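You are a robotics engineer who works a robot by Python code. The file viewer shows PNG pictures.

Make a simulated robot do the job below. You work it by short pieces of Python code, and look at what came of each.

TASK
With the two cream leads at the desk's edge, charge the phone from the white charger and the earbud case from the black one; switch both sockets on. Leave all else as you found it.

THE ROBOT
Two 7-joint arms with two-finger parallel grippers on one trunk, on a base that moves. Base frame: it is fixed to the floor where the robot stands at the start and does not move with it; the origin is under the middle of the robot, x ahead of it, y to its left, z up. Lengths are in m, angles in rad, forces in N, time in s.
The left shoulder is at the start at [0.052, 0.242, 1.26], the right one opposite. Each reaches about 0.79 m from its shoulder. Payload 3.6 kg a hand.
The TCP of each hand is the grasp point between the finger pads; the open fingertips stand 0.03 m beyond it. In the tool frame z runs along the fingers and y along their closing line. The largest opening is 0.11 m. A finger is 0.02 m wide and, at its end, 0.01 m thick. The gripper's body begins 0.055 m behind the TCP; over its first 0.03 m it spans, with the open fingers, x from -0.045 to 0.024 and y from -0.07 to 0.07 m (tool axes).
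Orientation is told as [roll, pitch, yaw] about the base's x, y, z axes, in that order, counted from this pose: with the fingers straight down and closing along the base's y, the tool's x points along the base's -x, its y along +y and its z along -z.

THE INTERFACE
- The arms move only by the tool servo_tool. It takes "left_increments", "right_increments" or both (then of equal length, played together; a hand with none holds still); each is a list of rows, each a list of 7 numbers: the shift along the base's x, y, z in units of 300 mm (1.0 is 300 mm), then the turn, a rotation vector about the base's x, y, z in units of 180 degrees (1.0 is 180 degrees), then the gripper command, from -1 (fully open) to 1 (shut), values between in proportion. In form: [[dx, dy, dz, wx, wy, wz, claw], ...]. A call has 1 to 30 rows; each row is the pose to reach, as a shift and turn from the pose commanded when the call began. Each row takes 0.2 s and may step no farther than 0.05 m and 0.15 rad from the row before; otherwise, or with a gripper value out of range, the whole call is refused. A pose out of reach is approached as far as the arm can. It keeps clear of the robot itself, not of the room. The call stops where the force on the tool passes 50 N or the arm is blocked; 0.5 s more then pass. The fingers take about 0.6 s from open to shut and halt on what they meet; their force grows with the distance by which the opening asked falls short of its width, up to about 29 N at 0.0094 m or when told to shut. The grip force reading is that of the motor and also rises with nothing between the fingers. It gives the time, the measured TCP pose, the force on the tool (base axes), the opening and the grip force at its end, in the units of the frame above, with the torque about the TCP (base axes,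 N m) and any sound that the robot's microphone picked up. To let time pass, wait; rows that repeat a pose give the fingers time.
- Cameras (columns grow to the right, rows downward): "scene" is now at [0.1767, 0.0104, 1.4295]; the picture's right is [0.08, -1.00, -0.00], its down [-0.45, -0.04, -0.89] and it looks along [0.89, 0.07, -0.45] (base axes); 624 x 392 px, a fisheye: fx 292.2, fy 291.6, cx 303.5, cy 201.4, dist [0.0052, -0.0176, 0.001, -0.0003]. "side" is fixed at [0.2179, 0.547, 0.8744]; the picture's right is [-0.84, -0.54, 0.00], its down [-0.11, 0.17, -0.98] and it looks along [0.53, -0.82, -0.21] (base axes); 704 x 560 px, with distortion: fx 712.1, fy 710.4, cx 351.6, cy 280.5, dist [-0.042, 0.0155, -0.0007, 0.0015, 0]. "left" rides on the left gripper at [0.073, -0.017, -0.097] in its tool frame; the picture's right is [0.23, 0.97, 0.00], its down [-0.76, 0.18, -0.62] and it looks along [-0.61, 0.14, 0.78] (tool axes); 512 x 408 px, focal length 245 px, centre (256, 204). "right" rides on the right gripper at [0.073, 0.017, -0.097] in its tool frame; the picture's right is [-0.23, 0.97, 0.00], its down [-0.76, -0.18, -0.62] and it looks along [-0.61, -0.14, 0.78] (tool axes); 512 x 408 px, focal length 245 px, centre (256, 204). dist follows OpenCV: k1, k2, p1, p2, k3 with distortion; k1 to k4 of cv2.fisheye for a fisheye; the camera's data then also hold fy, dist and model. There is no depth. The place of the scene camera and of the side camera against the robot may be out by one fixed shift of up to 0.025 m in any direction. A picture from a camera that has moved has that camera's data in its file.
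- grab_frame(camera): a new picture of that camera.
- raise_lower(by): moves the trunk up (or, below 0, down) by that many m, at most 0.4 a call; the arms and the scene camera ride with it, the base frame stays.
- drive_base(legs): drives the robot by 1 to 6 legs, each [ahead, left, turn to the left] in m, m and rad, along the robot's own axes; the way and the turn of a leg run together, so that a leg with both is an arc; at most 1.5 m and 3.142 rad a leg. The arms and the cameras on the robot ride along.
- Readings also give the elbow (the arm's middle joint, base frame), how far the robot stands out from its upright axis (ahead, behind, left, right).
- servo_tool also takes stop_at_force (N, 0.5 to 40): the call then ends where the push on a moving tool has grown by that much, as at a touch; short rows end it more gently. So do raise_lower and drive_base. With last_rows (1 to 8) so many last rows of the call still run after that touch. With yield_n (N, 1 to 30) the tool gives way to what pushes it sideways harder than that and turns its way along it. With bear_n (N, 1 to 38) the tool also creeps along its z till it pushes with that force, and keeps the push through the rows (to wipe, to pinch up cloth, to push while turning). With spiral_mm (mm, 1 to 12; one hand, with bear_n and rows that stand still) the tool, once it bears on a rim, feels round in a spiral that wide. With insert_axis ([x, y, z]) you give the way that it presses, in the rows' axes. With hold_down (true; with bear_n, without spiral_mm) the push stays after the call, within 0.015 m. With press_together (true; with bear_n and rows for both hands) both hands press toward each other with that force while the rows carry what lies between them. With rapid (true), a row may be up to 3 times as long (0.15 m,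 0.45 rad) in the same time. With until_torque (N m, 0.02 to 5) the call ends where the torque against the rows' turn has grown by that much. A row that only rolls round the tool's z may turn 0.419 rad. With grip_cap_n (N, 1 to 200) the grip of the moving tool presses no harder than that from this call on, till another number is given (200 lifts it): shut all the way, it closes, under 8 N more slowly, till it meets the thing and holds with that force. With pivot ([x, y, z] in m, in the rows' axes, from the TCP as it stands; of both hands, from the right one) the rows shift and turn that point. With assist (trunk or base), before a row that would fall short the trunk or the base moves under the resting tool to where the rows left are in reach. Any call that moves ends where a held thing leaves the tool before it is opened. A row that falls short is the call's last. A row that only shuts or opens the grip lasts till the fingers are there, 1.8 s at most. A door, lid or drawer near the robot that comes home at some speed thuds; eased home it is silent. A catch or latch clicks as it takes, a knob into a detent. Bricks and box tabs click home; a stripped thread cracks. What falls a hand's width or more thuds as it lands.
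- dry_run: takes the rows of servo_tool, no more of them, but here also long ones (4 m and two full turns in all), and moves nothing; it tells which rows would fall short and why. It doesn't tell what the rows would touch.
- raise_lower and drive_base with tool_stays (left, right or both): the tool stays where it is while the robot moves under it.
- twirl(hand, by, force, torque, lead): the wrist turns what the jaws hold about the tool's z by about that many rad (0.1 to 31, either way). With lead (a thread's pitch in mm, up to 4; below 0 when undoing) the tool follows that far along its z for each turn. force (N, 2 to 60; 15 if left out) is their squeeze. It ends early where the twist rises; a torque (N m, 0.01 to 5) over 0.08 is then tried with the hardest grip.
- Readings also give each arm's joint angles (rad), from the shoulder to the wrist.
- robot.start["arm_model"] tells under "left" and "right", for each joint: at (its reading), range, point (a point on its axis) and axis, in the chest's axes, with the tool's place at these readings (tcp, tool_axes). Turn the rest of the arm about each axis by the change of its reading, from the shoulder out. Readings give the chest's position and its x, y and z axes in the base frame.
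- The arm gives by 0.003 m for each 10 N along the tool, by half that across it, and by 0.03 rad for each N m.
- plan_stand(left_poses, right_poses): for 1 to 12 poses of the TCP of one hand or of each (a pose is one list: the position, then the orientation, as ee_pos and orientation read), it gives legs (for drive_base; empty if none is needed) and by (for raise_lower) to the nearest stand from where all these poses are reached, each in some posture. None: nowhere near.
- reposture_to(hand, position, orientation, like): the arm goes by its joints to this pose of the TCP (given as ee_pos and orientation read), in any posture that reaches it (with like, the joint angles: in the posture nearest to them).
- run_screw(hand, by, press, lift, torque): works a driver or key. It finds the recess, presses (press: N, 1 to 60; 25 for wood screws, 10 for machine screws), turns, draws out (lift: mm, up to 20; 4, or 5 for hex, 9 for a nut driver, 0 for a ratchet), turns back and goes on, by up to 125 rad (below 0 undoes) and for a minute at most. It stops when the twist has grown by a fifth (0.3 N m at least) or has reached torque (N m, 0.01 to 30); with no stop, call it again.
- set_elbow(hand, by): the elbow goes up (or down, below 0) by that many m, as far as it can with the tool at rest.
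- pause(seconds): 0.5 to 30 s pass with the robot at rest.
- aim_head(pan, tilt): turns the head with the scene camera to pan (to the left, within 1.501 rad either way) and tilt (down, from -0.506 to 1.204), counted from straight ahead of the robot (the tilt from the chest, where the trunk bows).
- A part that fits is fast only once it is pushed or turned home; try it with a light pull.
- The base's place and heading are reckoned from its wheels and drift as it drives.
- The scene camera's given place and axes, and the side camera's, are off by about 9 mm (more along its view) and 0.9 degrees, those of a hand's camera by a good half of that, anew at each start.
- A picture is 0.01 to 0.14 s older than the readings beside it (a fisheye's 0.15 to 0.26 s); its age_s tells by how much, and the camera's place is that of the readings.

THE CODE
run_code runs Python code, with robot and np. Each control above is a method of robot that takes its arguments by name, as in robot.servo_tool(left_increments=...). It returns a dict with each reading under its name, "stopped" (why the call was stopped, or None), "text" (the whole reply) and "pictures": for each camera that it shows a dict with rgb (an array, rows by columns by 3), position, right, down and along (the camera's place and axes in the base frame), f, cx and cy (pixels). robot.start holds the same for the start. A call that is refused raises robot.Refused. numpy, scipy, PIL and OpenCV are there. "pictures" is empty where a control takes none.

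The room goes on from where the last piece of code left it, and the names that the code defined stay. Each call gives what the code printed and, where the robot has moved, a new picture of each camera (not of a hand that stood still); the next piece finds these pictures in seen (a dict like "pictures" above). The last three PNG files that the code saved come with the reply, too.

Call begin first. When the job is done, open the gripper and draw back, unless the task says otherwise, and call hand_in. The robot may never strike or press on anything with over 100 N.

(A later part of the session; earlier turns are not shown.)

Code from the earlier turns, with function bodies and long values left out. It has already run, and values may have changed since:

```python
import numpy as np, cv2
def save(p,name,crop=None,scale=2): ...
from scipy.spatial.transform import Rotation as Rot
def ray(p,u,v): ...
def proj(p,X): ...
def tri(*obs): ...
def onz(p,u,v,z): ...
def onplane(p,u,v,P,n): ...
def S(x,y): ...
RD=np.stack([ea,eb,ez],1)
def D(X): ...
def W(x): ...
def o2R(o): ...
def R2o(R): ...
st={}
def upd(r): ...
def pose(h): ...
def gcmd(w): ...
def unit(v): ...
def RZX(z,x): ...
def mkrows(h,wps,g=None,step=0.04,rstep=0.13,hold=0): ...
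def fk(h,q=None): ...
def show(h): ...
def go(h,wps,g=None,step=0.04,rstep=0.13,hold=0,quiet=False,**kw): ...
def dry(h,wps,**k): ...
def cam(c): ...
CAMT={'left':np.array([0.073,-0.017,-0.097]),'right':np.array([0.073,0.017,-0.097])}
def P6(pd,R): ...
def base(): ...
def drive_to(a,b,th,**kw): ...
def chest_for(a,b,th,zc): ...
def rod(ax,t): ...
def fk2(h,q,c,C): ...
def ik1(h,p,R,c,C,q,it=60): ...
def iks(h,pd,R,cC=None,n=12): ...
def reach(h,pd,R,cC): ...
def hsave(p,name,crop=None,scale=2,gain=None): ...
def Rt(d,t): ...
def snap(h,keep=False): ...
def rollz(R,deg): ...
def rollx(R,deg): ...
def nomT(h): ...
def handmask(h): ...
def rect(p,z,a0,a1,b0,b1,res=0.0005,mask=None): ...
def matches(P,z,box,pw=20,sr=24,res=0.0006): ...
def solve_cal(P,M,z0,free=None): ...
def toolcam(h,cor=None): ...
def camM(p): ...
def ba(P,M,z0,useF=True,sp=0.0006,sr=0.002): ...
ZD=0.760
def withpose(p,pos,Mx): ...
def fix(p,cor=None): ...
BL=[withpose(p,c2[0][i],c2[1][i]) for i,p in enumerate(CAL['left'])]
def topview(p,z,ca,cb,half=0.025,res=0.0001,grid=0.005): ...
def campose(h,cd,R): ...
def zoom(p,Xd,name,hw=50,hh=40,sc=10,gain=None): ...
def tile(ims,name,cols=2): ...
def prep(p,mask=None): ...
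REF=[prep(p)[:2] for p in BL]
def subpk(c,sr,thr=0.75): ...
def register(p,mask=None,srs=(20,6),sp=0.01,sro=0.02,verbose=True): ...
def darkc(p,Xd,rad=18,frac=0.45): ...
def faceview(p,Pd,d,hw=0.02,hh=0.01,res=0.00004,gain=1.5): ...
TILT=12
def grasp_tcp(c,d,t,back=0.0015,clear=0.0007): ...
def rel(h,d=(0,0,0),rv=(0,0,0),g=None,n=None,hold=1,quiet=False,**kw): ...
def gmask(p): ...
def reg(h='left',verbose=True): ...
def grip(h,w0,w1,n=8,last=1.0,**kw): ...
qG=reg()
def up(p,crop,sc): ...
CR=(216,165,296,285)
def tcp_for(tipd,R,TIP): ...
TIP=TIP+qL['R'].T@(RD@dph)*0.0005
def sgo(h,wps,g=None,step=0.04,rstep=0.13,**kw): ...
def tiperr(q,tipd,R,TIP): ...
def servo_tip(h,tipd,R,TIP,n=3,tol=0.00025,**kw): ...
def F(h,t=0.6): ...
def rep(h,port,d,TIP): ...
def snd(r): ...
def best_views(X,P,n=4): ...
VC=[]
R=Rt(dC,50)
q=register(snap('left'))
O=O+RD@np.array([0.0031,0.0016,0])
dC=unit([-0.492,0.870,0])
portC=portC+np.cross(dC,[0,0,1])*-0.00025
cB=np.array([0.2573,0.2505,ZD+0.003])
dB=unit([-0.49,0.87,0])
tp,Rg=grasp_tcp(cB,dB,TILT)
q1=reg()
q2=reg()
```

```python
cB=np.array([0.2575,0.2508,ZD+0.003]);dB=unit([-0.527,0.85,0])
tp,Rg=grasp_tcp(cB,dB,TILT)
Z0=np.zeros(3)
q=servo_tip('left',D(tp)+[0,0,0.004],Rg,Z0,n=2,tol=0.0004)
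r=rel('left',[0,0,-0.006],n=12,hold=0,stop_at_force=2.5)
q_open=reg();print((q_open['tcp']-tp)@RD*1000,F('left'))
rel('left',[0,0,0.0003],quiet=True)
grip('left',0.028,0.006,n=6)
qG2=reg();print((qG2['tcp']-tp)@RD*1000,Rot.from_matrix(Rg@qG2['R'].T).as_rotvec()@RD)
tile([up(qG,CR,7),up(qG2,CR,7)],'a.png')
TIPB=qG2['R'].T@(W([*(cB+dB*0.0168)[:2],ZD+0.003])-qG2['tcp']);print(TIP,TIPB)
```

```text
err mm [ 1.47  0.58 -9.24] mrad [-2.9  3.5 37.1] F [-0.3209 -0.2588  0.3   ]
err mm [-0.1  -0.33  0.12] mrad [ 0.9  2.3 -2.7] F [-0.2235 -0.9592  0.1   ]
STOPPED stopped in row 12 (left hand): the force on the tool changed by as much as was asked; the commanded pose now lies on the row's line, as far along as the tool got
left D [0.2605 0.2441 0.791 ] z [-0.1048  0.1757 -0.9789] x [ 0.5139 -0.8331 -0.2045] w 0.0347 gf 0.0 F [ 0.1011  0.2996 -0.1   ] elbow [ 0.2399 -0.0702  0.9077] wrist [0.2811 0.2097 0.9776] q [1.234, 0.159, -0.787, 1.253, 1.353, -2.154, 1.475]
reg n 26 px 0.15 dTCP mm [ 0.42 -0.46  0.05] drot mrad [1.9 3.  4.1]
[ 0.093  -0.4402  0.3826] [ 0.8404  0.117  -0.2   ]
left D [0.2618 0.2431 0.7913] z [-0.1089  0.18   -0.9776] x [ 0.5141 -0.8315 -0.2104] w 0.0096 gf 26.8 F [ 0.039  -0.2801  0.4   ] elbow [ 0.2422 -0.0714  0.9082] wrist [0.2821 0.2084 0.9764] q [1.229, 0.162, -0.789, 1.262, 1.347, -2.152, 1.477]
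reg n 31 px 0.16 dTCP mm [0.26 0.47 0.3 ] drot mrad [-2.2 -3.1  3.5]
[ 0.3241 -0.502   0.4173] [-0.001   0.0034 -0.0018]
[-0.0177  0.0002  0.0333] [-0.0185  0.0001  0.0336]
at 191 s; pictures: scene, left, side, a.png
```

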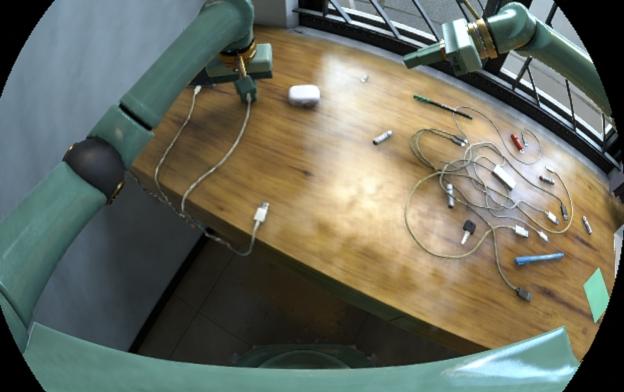

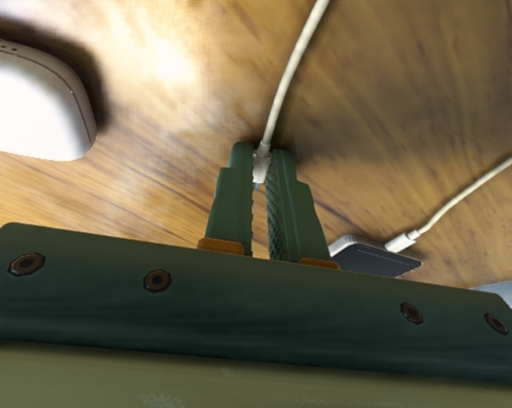

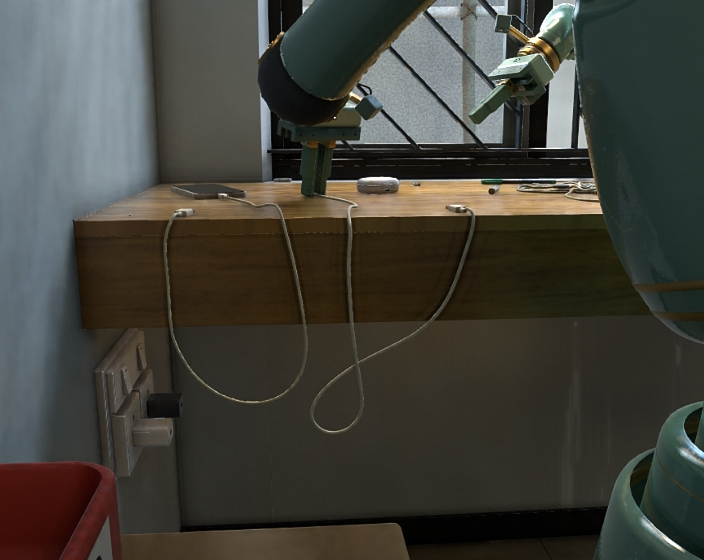

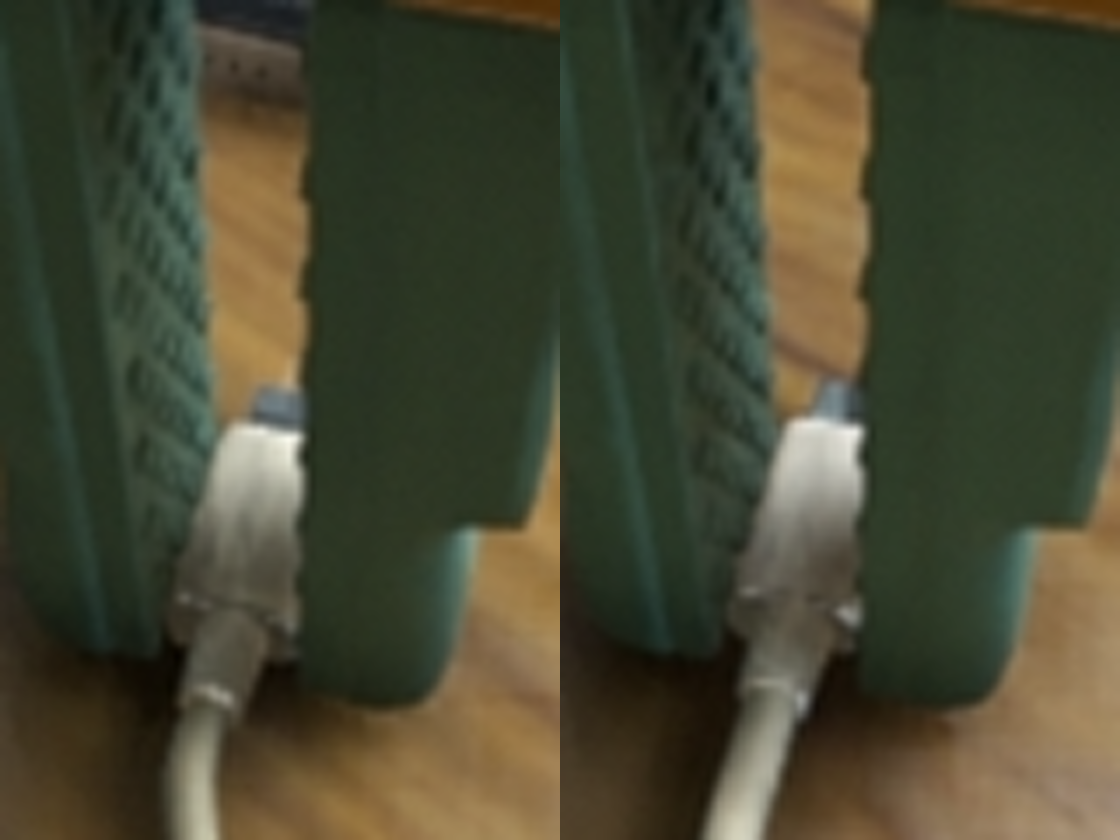

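```python
RinsC=Rt(dC,TILT);rtC=np.cross(dC,[0,0,1])
rel('left',[0,0,0.012],quiet=True)
sgo('left',[(tcp_for([0.30,0.24,ZD+0.018],RinsC,TIPB),RinsC),(tcp_for(portC-dC*0.04+[0,0,0.012],RinsC,TIPB),RinsC)],step=0.008,hold=1)
cc=np.array([0.3585,0.2985,0])+0.004*rtC+0.003*dC
tz=unit(-rtC+0.12*dC)*np.sin(np.radians(62))+[0,0,-np.cos(np.radians(62))]
Rh3=RZX(tz,[0,0,1])
tph=W([cc[0],cc[1],ZD+0.025])-Rh3@np.array([-0.0095,0,0.0295]);print(D(tph))
sgo('right',[(W([0.46,0.36,0.86]),Rh3),(tph+[0,0,0.025],Rh3)],hold=1,step=0.025)
```

```text
left D [0.4056 0.2241 0.8069] z [-0.1022  0.1795 -0.9784] x [ 0.48   -0.8526 -0.2065] w 0.0096 gf 26.6 F [-0.0798  0.0603 -0.2   ] elbow [ 0.2903 -0.0483  0.897 ] wrist [0.4237 0.1889 0.9921] q [1.206, 0.007, -0.955, 1.466, 1.52, -2.403, 1.944]
[0.3804 0.3114 0.8072]
right D [0.3796 0.3106 0.8335] z [-0.8125 -0.3394 -0.474 ] x [-0.4361 -0.1857  0.8805] w 0.0001 gf 22.6 F [0.0018 0.5    0.3   ] elbow [0.7822 0.2424 0.9873] wrist [0.535  0.3754 0.9224] q [1.55, 0.452, -1.538, 1.115, -0.941, 0.925, -1.6]
at 198 s; pictures: scene, right, left, side
```

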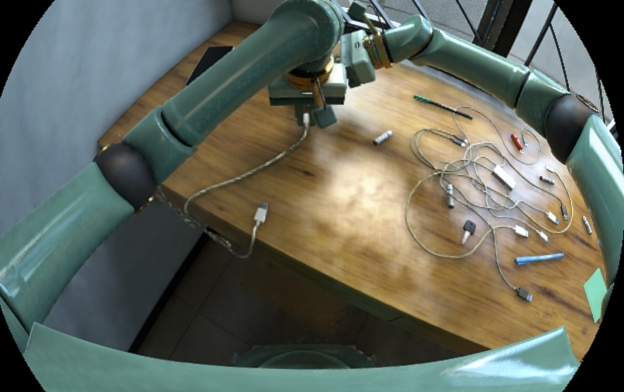

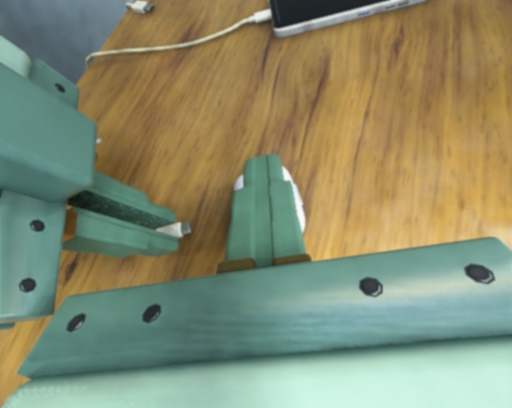

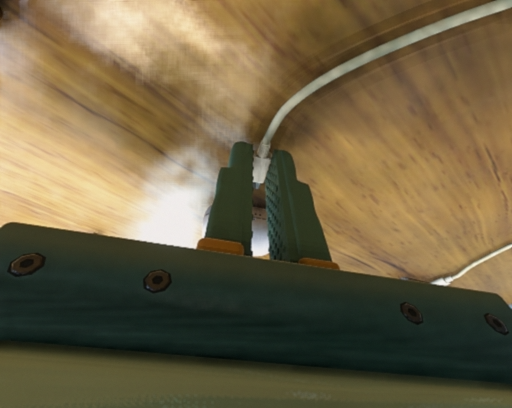

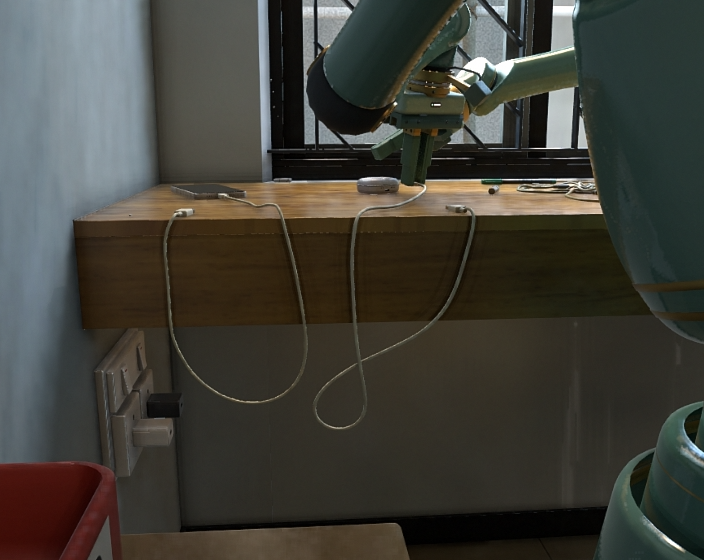

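```python
from scipy.spatial import cKDTree
def boxpts(x0,x1,y0,y1,z0,z1,n=0.005):
    g=np.stack(np.meshgrid(*[np.linspace(a,b,max(2,int((b-a)/n)+1)) for a,b in((x0,x1),(y0,y1),(z0,z1))],indexing='ij'),-1).reshape(-1,3);return g
def handpts(h,p,R,w=0.01):
    c=CAMT[h]
    P=np.vstack([boxpts(-0.045,0.024,-0.07,0.07,-0.085,-0.055),boxpts(-0.045,0.024,-0.062,0.062,-0.115,-0.085),boxpts(-0.04,0.04,-0.04,0.04,-0.19,-0.115),boxpts(c[0]-0.018,c[0]+0.032,c[1]-0.025,c[1]+0.025,c[2]-0.035,c[2]+0.012),boxpts(-0.01,0.01,-w/2-0.016,w/2+0.016,-0.055,0.03)])
    return p+P@R.T
def gap(A,B): 
    d,i=cKDTree(A).query(B);k=d.argmin();return round(float(d[k]),4),D(B[k])
A=handpts('left',tcp_for(portC+dC*0.009,RinsC,TIPB),RinsC)
for dz in (0,-0.003):
    B=handpts('right',tph+[0,0,dz],Rh3,0);print(gap(A[:-200],B[:-200]))
for t,yw,off in [(66,0.0,0.004),(66,-0.15,0.004),(62,-0.2,0.004),(68,-0.25,0.006)]:
    c2_=np.array([0.3585,0.2985,0])+off*rtC+0.003*dC
    R_=RZX(unit(-rtC+yw*dC)*np.sin(np.radians(t))+[0,0,-np.cos(np.radians(t))],[0,0,1]);p_=W([c2_[0],c2_[1],ZD+0.024])-R_@np.array([-0.0095,0,0.0295])
    B=handpts('right',p_,R_,0);print(t,yw,gap(A[:-600],B[:-600]),B[:-600,2].min(),reach('right',D(p_),R_,(np.array(st['chest position']),np.array(st['chest axes']).T)))
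```

```text
(0.0007, array([0.4568, 0.2674, 0.8449]))
(0.0007, array([0.4384, 0.2922, 0.8559]))
66 0.0 (0.0018, array([0.4543, 0.2757, 0.851 ])) 0.7859383825935928 0.573
66 -0.15 (0.0051, array([0.4414, 0.3028, 0.849 ])) 0.7859383825935928 0.601
62 -0.2 (0.0011, array([0.4377, 0.3037, 0.8532])) 0.792325707508916 0.605
68 -0.25 (0.0128, array([0.4341, 0.324 , 0.8467])) 0.7827392303065236 0.622
at 198 s; pictures: none, as the robot has not moved
```

```python
cCn=(np.array(st['chest position']),np.array(st['chest axes']).T)
def holdC(t,yw,off,back):
    c2_=np.array([0.3585,0.2985,0])+off*rtC+back*dC
    R_=RZX(unit(-rtC+yw*dC)*np.sin(np.radians(t))+[0,0,-np.cos(np.radians(t))],[0,0,1]);return W([c2_[0],c2_[1],ZD+0.024])-R_@np.array([-0.0095,0,0.0295]),R_
for a_ in [(72,0,0.006,0.006),(74,0,0.006,0.006),(72,-0.1,0.006,0.006),(74,0.1,0.006,0.006),(70,-0.1,0.008,0.006),(75,-0.05,0.005,0.005)]:
    p_,R_=holdC(*a_);B=handpts('right',p_,R_,0);print(a_,gap(A[:-600],B[:-600]),round(B[:-600,2].min(),4),reach('right',D(p_),R_,cCn))
```

```text
(72, 0, 0.006, 0.006) (0.007, array([0.4562, 0.2802, 0.842 ])) 0.7763 0.583
(74, 0, 0.006, 0.006) (0.0102, array([0.4579, 0.2812, 0.8395])) 0.7732 0.586
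(72, -0.1, 0.006, 0.006) (0.0135, array([0.4583, 0.2898, 0.842 ])) 0.7763 0.602
(74, 0.1, 0.006, 0.006) (0.0061, array([0.4549, 0.2716, 0.8395])) 0.7732 0.566
(70, -0.1, 0.008, 0.006) (0.0123, array([0.4526, 0.2978, 0.8444])) 0.7795 0.6
(75, -0.05, 0.005, 0.005) (0.0139, array([0.4595, 0.2852, 0.8382])) 0.7716 0.596
at 198 s; pictures: none, as the robot has not moved
```

```python
tph,Rh3=holdC(73,-0.03,0.007,0.006)
sgo('right',[(tph+[0,0,0.02],Rh3)],hold=2,step=0.02)
qr=reg('right');print((qr['tcp']-tph)@RD*1000)
rel('right',[0,0,-0.012],quiet=True)
rel('right',[0,0,-0.014],n=14,hold=0,stop_at_force=2.5)
```

```text
right D [0.3845 0.3197 0.8207] z [-0.8214 -0.4914 -0.2896] x [-0.2508 -0.1448  0.9572] w 0.0001 gf 22.9 F [-0.1827 -0.7393  0.3   ] elbow [0.7416 0.2217 0.958 ] wrist [0.5401 0.4132 0.8763] q [1.454, 0.307, -1.422, 0.724, -0.86, 1.346, -2.098]
reg n 35 px 0.06 dTCP mm [0.27 0.71 1.78] drot mrad [ 4.1 -0.5  2.8]
[ 1.4951  0.6065 20.9245]
STOPPED stopped in row 11 (right hand): the force on the tool changed by as much as was asked; the commanded pose now lies on the row's line, as far along as the tool got
right D [0.384  0.3214 0.8018] z [-0.8211 -0.4913 -0.2905] x [-0.2516 -0.1452  0.9569] w 0.0001 gf 22.7 F [ 0.8191 -0.2429  0.9   ] elbow [0.7295 0.2169 0.9466] wrist [0.54   0.4143 0.8566] q [1.431, 0.257, -1.424, 0.616, -0.869, 1.396, -2.173]
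at 202 s; pictures: scene, right, side
```

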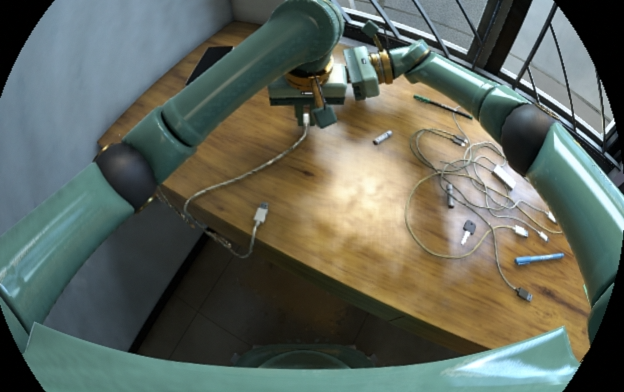

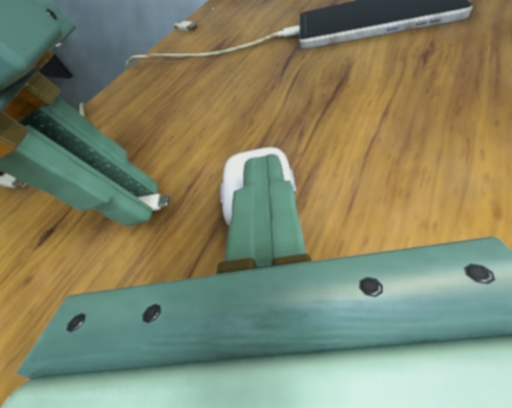

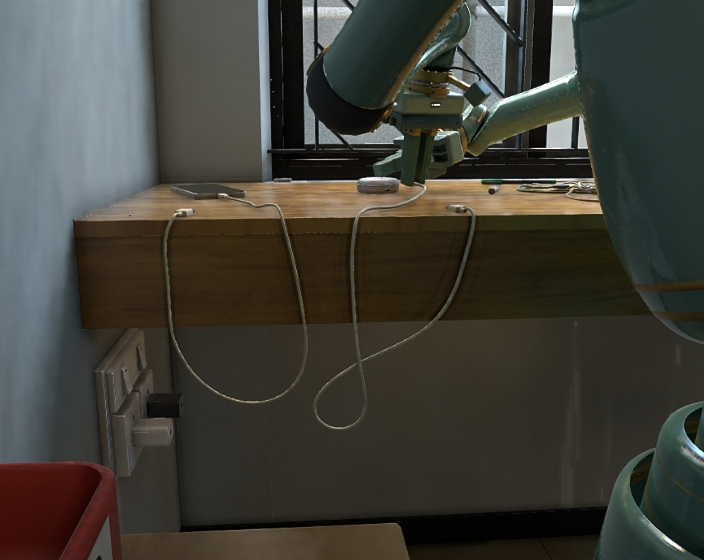

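```python
rel('right',[0,0,0.002],quiet=True);rel('right',-rtC*0.003,quiet=True)
rel('right',[0,0,-0.006],n=8,hold=0,stop_at_force=2.5,quiet=True)
r=rel('right',[0,0,0],n=6,hold=0,bear_n=16,insert_axis=[0,0,-1],hold_down=True)
q=servo_tip('left',portC-dC*0.014+[0,0,0.003],RinsC,TIPB,n=1)
q=servo_tip('left',portC-dC*0.007,RinsC,TIPB,n=2,tol=0.0004)
qr=reg('right')
tile([up(q,CR,7),faceview(q,portC,dC,hw=0.014,hh=0.021,res=0.00005,gain=2)],'a.png')
save(qr,'b.png',(150,130,310,250),6)
```

```text
STOPPED stopped in row 5 (right hand): the force on the tool changed by as much as was asked; the commanded pose now lies on the row's line, as far along as the tool got
right D [0.3819 0.3181 0.8008] z [-0.8247 -0.4993 -0.2656] x [-0.2266 -0.1385  0.9641] w 0.0001 gf 22.2 F [-0.7375  0.6827 16.2   ] elbow [0.7216 0.2109 0.9452] wrist [0.5377 0.4128 0.8524] q [1.421, 0.23, -1.412, 0.571, -0.862, 1.426, -2.215]
err mm [-13.89  21.06  -9.74] mrad [-0.4  3.  -1.6] F [-0.4805 -0.1383  0.3   ]
err mm [ 0.18 -0.52  0.28] mrad [ 1.   4.1 -0.9] F [ 0.2996 -0.1011  0.4   ]
err mm [-3.32  5.59 -2.89] mrad [ 0.1  4.7 -1.3] F [ 0.2996 -0.1011  0.4   ]
err mm [0.97 0.17 0.45] mrad [ 6.5  6.4 -2. ] F [-0.4397  0.0816 -0.1   ]
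err mm [-0.36  0.09 -0.19] mrad [-2.7  3.  -0.8] F [ 0.2376 -0.6809  0.2   ]
reg n 26 px 0.08 dTCP mm [-0.25  0.07  0.74] drot mrad [ 3.4  0.9 -2.8]
at 210 s; pictures: scene, right, left, side, a.png, b.png
```

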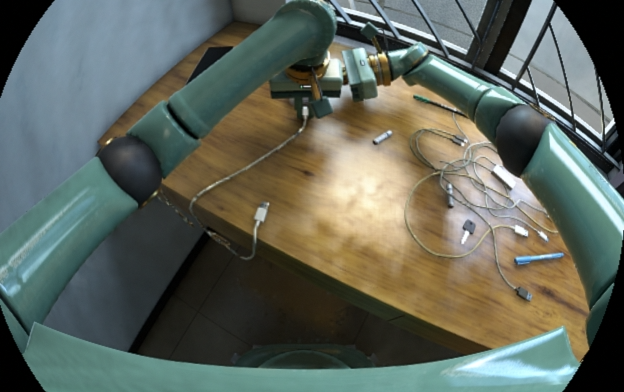

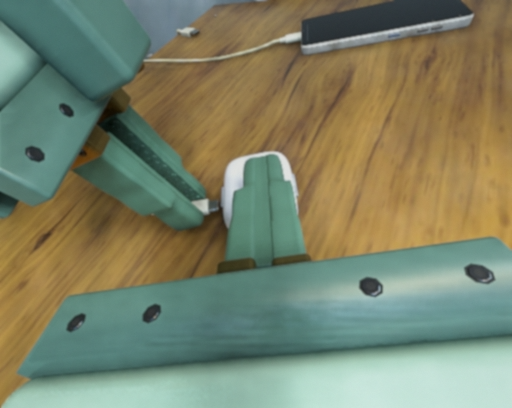

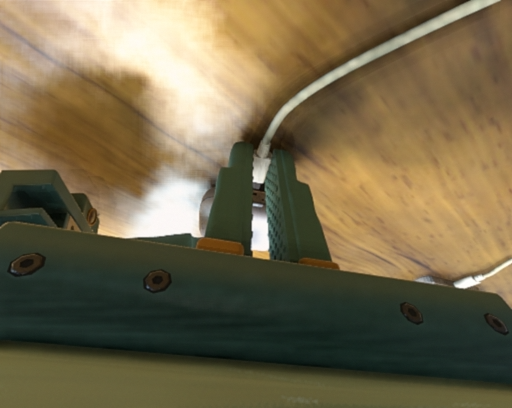

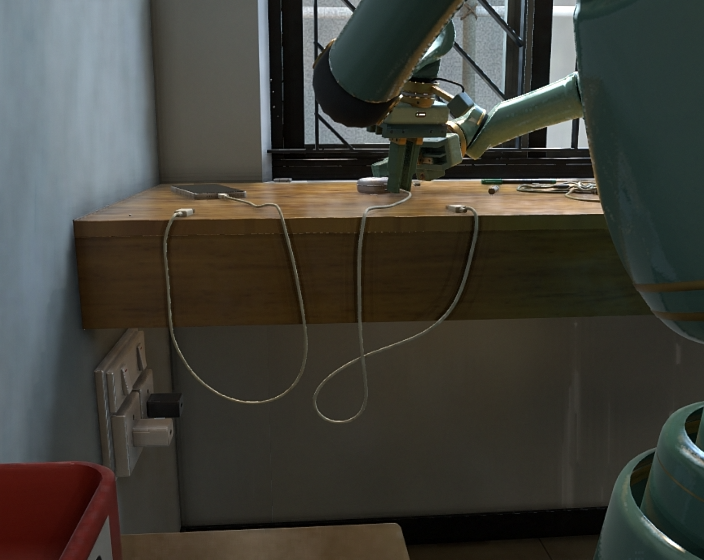

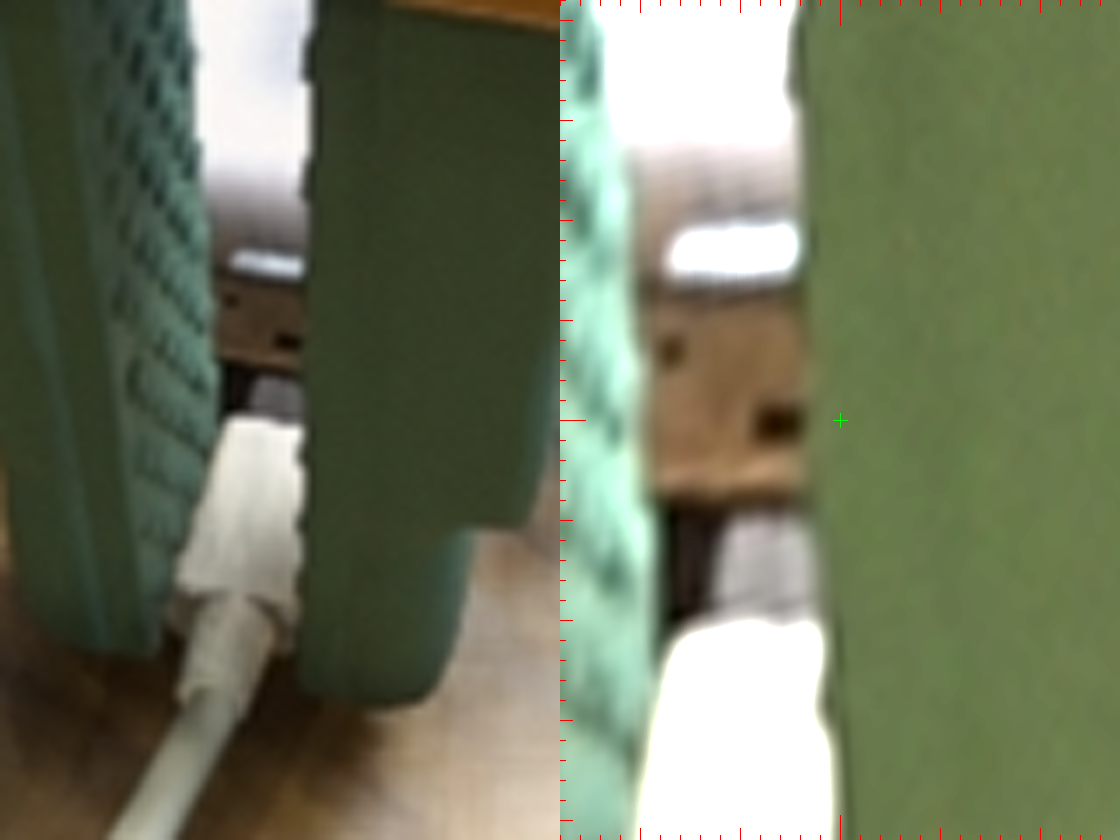

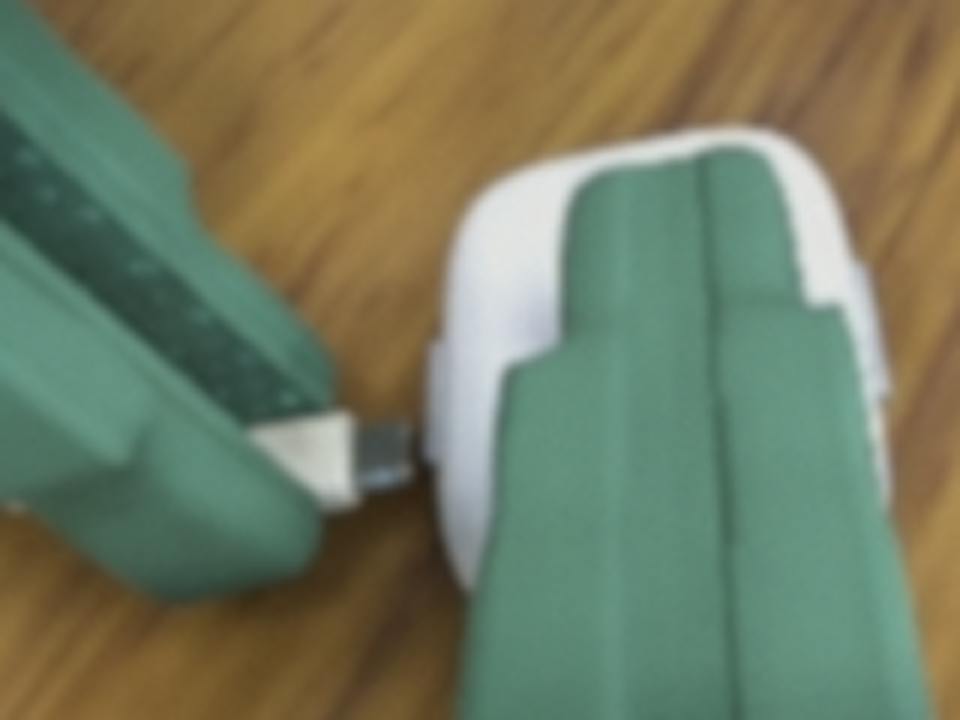

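```python
q=servo_tip('left',portC-dC*0.003,RinsC,TIPB,n=2,tol=0.0004)
ims=[]
for i in range(6):
    r=rel('left',dC*0.001,n=2,quiet=True);snd(r);q=rep('left',portC,dC,TIPB);print('   R',np.array(st['right_wrist_force'])@RD@dC)
    ims.append(faceview(q,portC,dC,hw=0.008,hh=0.012,res=0.00005,gain=1.6))
    if np.array(st['left_wrist_force'])@RD@dC<-8.5: break
tile(ims,'a.png',3)
```

```text
err mm [-2.17  3.49  0.06] mrad [-3.4  0.3 -1.7] F [ 0.2376 -0.6809  0.2   ]
err mm [-0.28  0.24 -0.39] mrad [-6.   0.6 -1.1] F [-0.3812 -0.3386  0.4   ]
err mm [ 0.1  -0.22  0.72] mrad [-5.5 -1.2 -0.2] F [ 0.3581 -0.5213  0.7   ]
tip fwd,right,up mm [-1.59  0.22 -0.28] F [-0.9 -0.3 -1.5] w 0.0096
   R 0.26932796636871714
tip fwd,right,up mm [-1.05  0.08 -0.36] F [-1.6  0.  -0.5] w 0.0096
   R -0.03977079904500749
tip fwd,right,up mm [ 0.34  0.11 -0.56] F [-1.9  0.8 -0.1] w 0.0096
   R 0.03977079904500749
tip fwd,right,up mm [ 0.41  0.12 -0.72] F [-2.  -0.6 -1. ] w 0.0096
   R 0.1866443887272017
tip fwd,right,up mm [ 0.93  0.17 -0.48] F [-4.8 -0.4 -1.5] w 0.0096
   R 0.48945919503792557
tip fwd,right,up mm [ 1.44  0.32 -0.43] F [-5.6 -0.8  0.1] w 0.0096
   R 0.8379704477884918
at 220 s; pictures: scene, left, side, a.png
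```

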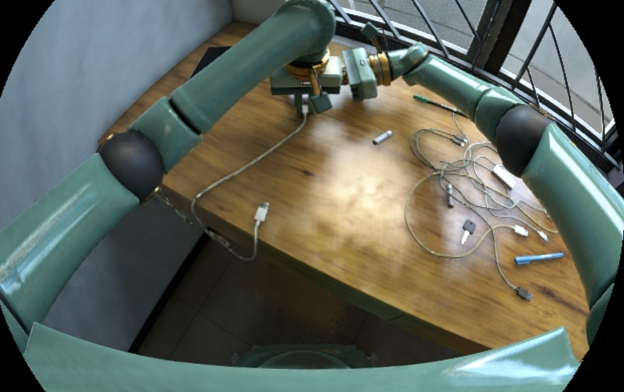

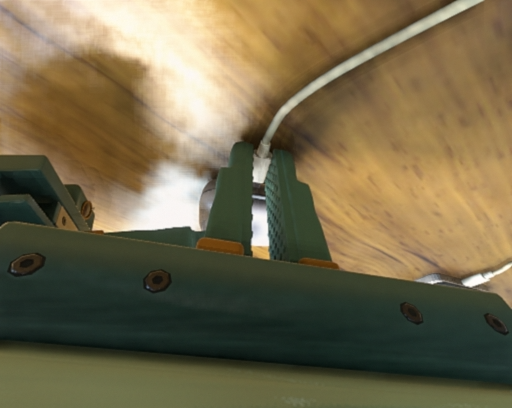

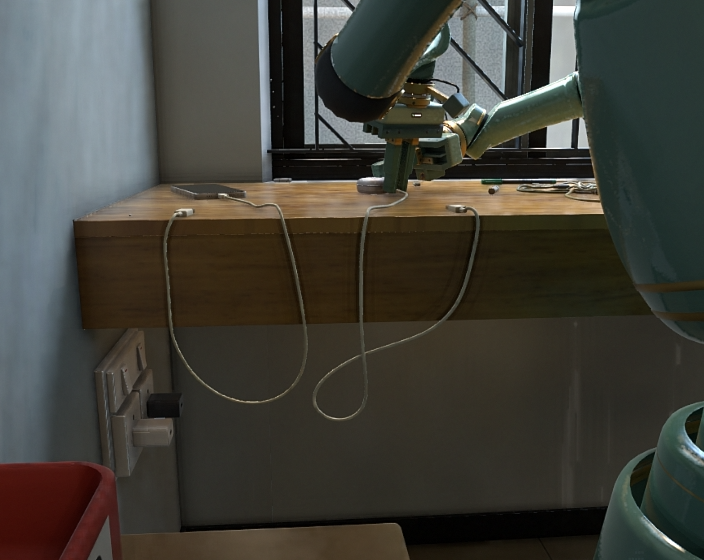

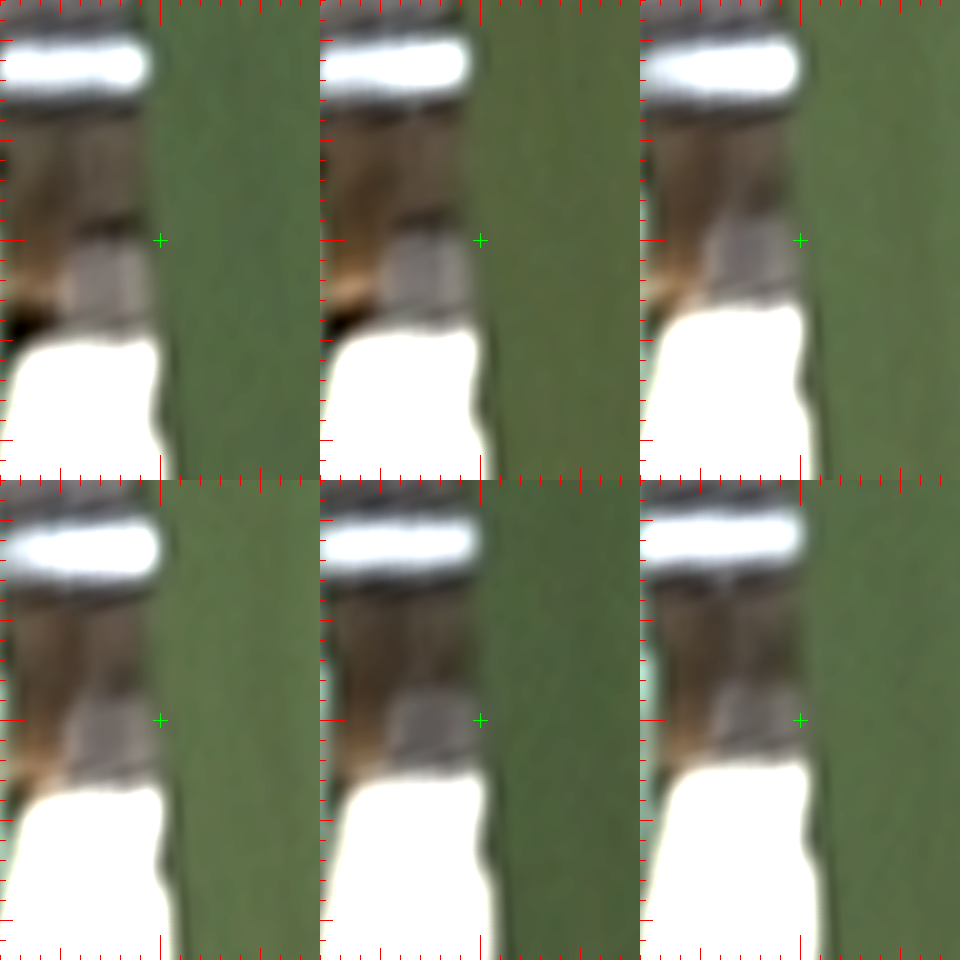

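```python
ims=[]
for i in range(9):
    r=rel('left',dC*0.001,n=2,quiet=True);snd(r);q=rep('left',portC,dC,TIPB);print('   R',np.array(st['right_wrist_force'])@RD@dC)
    ims.append(faceview(q,portC,dC,hw=0.008,hh=0.008,res=0.00005,gain=1.6,)[::1])
    ims[-1]=faceview(q,portC+[0,0,0.004],dC,hw=0.008,hh=0.008,res=0.00005,gain=1.6)
    if np.array(st['left_wrist_force'])@RD@dC<-13.5: break
tile(ims,'a.png',3)
qr=reg('right');save(qr,'b.png',(150,130,310,250),6)
```

```text
tip fwd,right,up mm [ 3.    0.98 -0.93] F [-5.7 -1.3 -0.7] w 0.0096
   R -0.339443625804231
tip fwd,right,up mm [ 3.85  1.   -0.75] F [-7.1 -2.  -0.5] w 0.0096
   R 0.18350240917570138
tip fwd,right,up mm [ 4.48  1.13 -0.57] F [-6.5 -0.2 -0.6] w 0.0096
   R 0.2906051998128881
tip fwd,right,up mm [ 5.32  1.39 -0.63] F [-6.7 -2.4 -0.5] w 0.0096
   R 0.40991759694791063
tip fwd,right,up mm [ 5.97  1.64 -0.64] F [-6.9 -0.8 -1.3] w 0.0096
   R 0.8379704477884918
tip fwd,right,up mm [ 8.53  1.43 -0.73] F [-4.1 -0.2 -1.1] w 0.0096
   R 1.2081172456913951
tip fwd,right,up mm [ 8.93  1.55 -0.42] F [-4.5 -0.3 -1.1] w 0.0096
   R 0.853322033837828
tip fwd,right,up mm [ 9.43  1.42 -0.62] F [-3.6 -0.1 -0.8] w 0.0096
   R 0.0
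tip fwd,right,up mm [11.06  0.88 -0.64] F [-4.5  0.2 -1.8] w 0.0096
   R 0.3272340193063953
reg n 29 px 0.1 dTCP mm [-0.09 -0.18  0.73] drot mrad [ 4.7  2.4 -1.1]
at 232 s; pictures: scene, left, side, a.png, b.png
```

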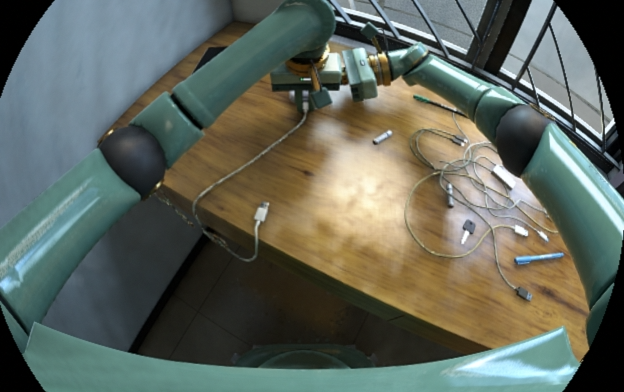

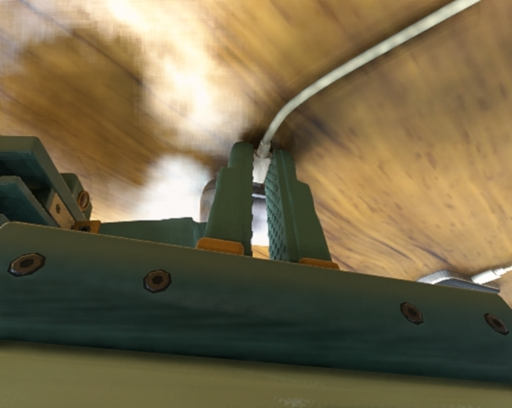

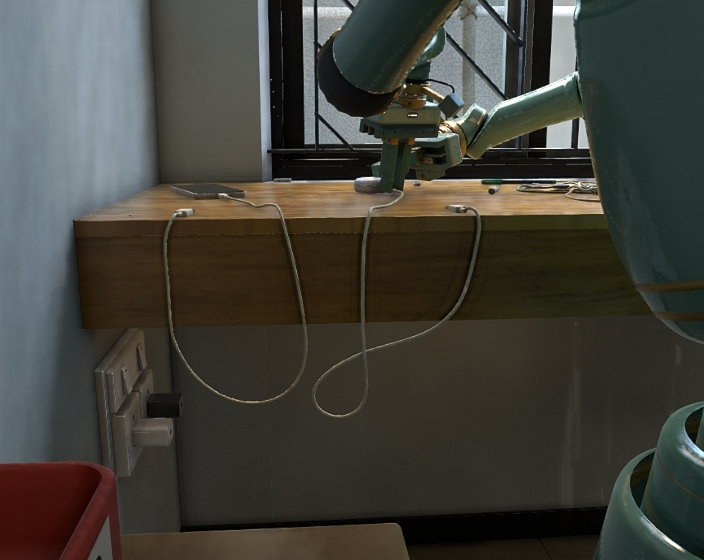

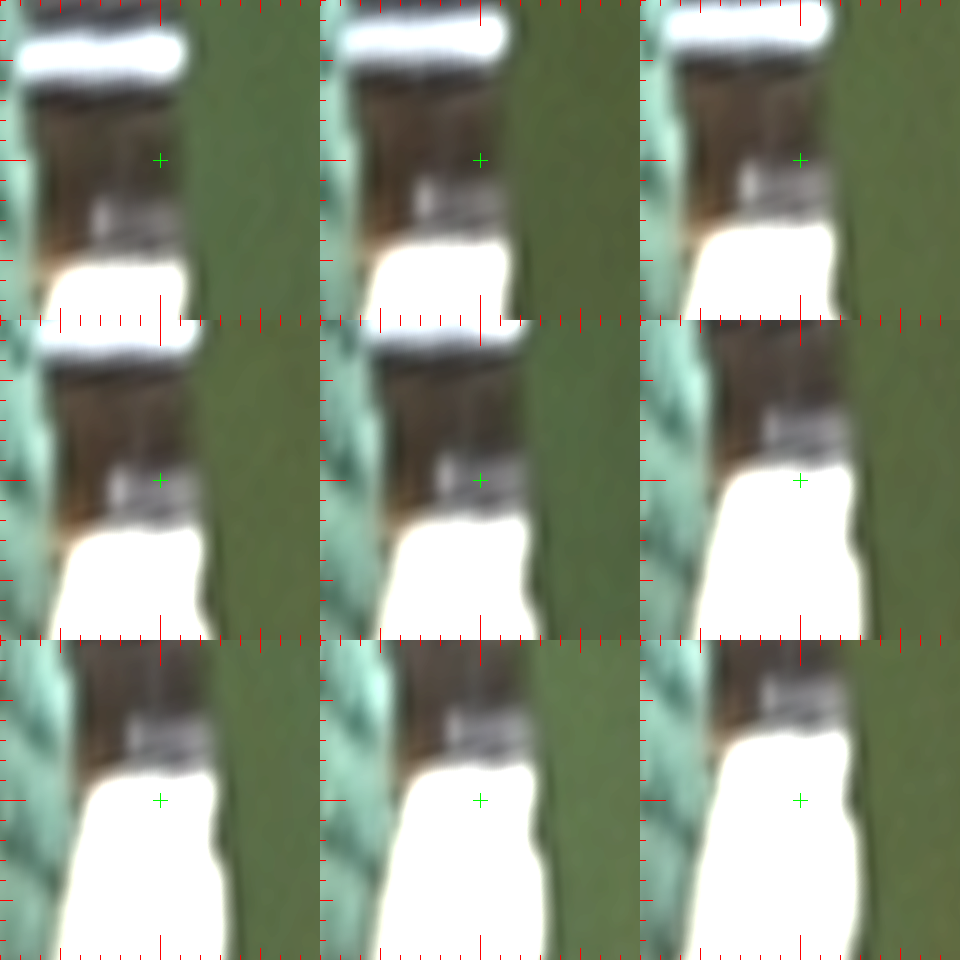

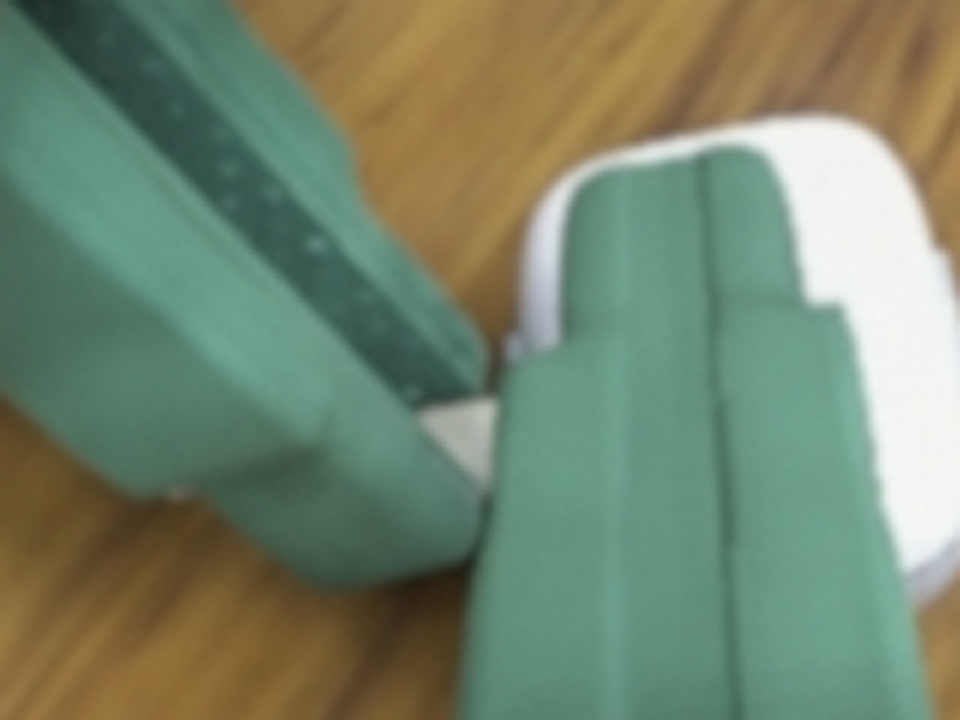

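```python
r=upd(robot.pause(seconds=2))
f=np.array(r['right_wrist_force'])@RD;t=np.array(r['right_wrist_torque'])@RD
print('R force (dC,rt,z)',f@dC,f@rtC,f[2],'torque',t@dC,t@rtC,t[2],[k for k in r if 'press' in k])
print('contact offset from TCP: along dC',t@rtC/f[2],'along rt',-t@dC/f[2])
print('L',np.array(r['left_wrist_force'])@RD,np.array(r['left_wrist_torque'])@RD)
print(D(qr['tcp']),qr['R'][:,2]@RD)
tile([topview(qr,ZD+0.02,0.358,0.303,half=0.05,res=0.0001)],'a.png',1)
save(seen['side'],'b.png',(330,130,490,210),6)
```

```text
R force (dC,rt,z) 0.3638628387999024 -0.9206540254300072 15.5 torque 0.3899605350837737 -0.005548069680250947 0.0 ['right_still pressing with']
contact offset from TCP: along dC -0.0003579399793710288 along rt -0.025158744198953142
L [ 1.7906 -2.6065 -1.6   ] [-0.1043 -0.0716 -0.05  ]
[0.3821 0.3193 0.802 ] [-0.8268 -0.4941 -0.2688]
at 234 s; pictures: scene, side, a.png, b.png
```

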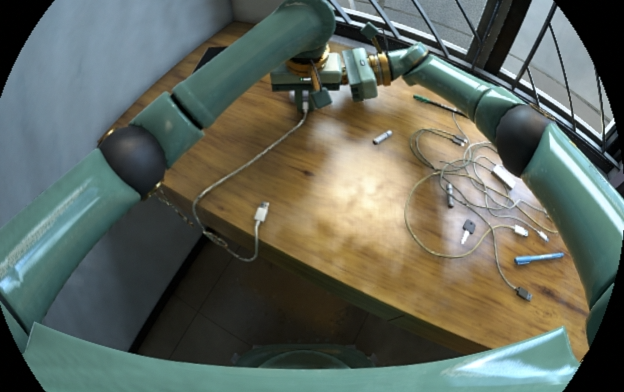

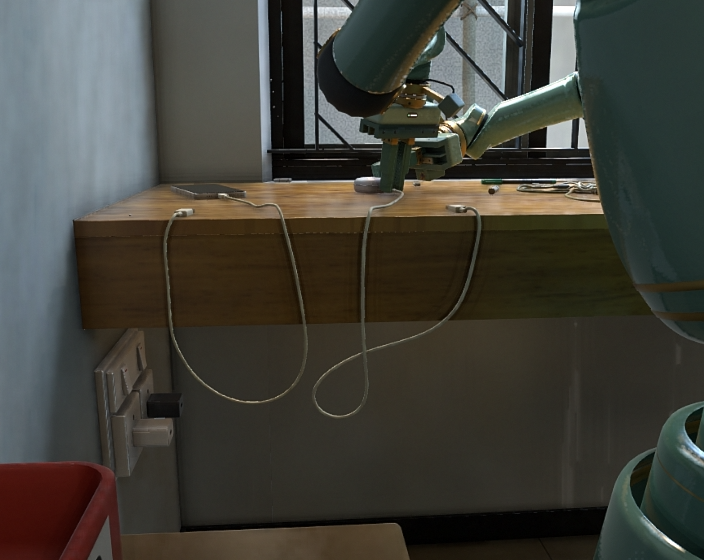

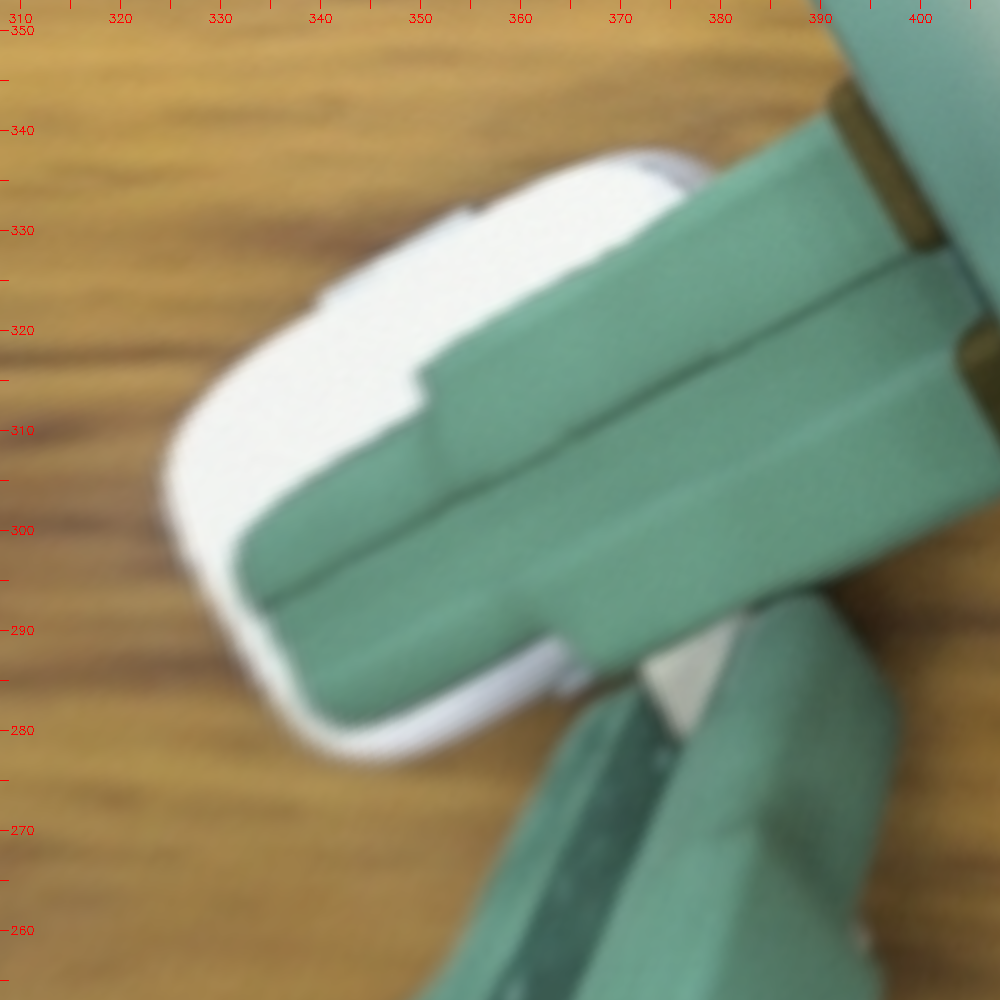

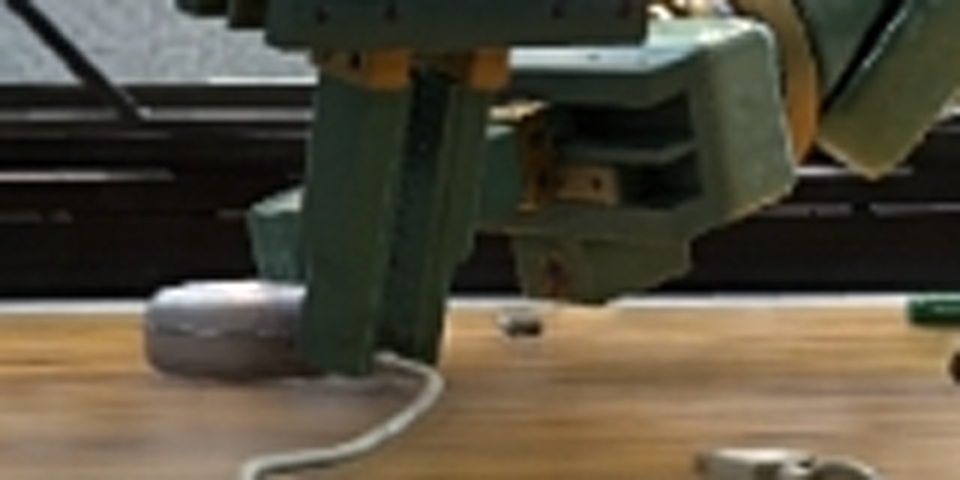

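```python
r=rel('right',[0,0,0.008],n=3);snd(r)
q=rep('left',portC,dC,TIPB)
r=rel('left',-dC*0.0105-rtC*0.0003,n=6,quiet=True);snd(r)
q=rep('left',portC,dC,TIPB)
qr=reg('right')
tile([up(q,CR,7),faceview(q,portC,dC,hw=0.014,hh=0.021,res=0.00005,gain=2)],'a.png')
save(qr,'b.png',(150,130,310,250),6)
```

```text
right D [0.3809 0.3196 0.8016] z [-0.8224 -0.4925 -0.2848] x [-0.2446 -0.1458  0.9586] w 0.0001 gf 22.8 F [0.0018 0.5    2.4   ] elbow [0.7288 0.2146 0.9457] wrist [0.5377 0.4132 0.8568] q [1.428, 0.244, -1.417, 0.604, -0.869, 1.4, -2.182]
tip fwd,right,up mm [12.79  0.85 -0.9 ] F [0.7 0.8 0.3] w 0.0096
tip fwd,right,up mm [ 2.22 -0.53 -0.81] F [ 2.1 -0.   2.3] w 0.0096
reg n 27 px 0.07 dTCP mm [-0.03 -0.58  1.08] drot mrad [ 2.6  2.4 -0. ]
at 238 s; pictures: scene, left, side, a.png, b.png
```

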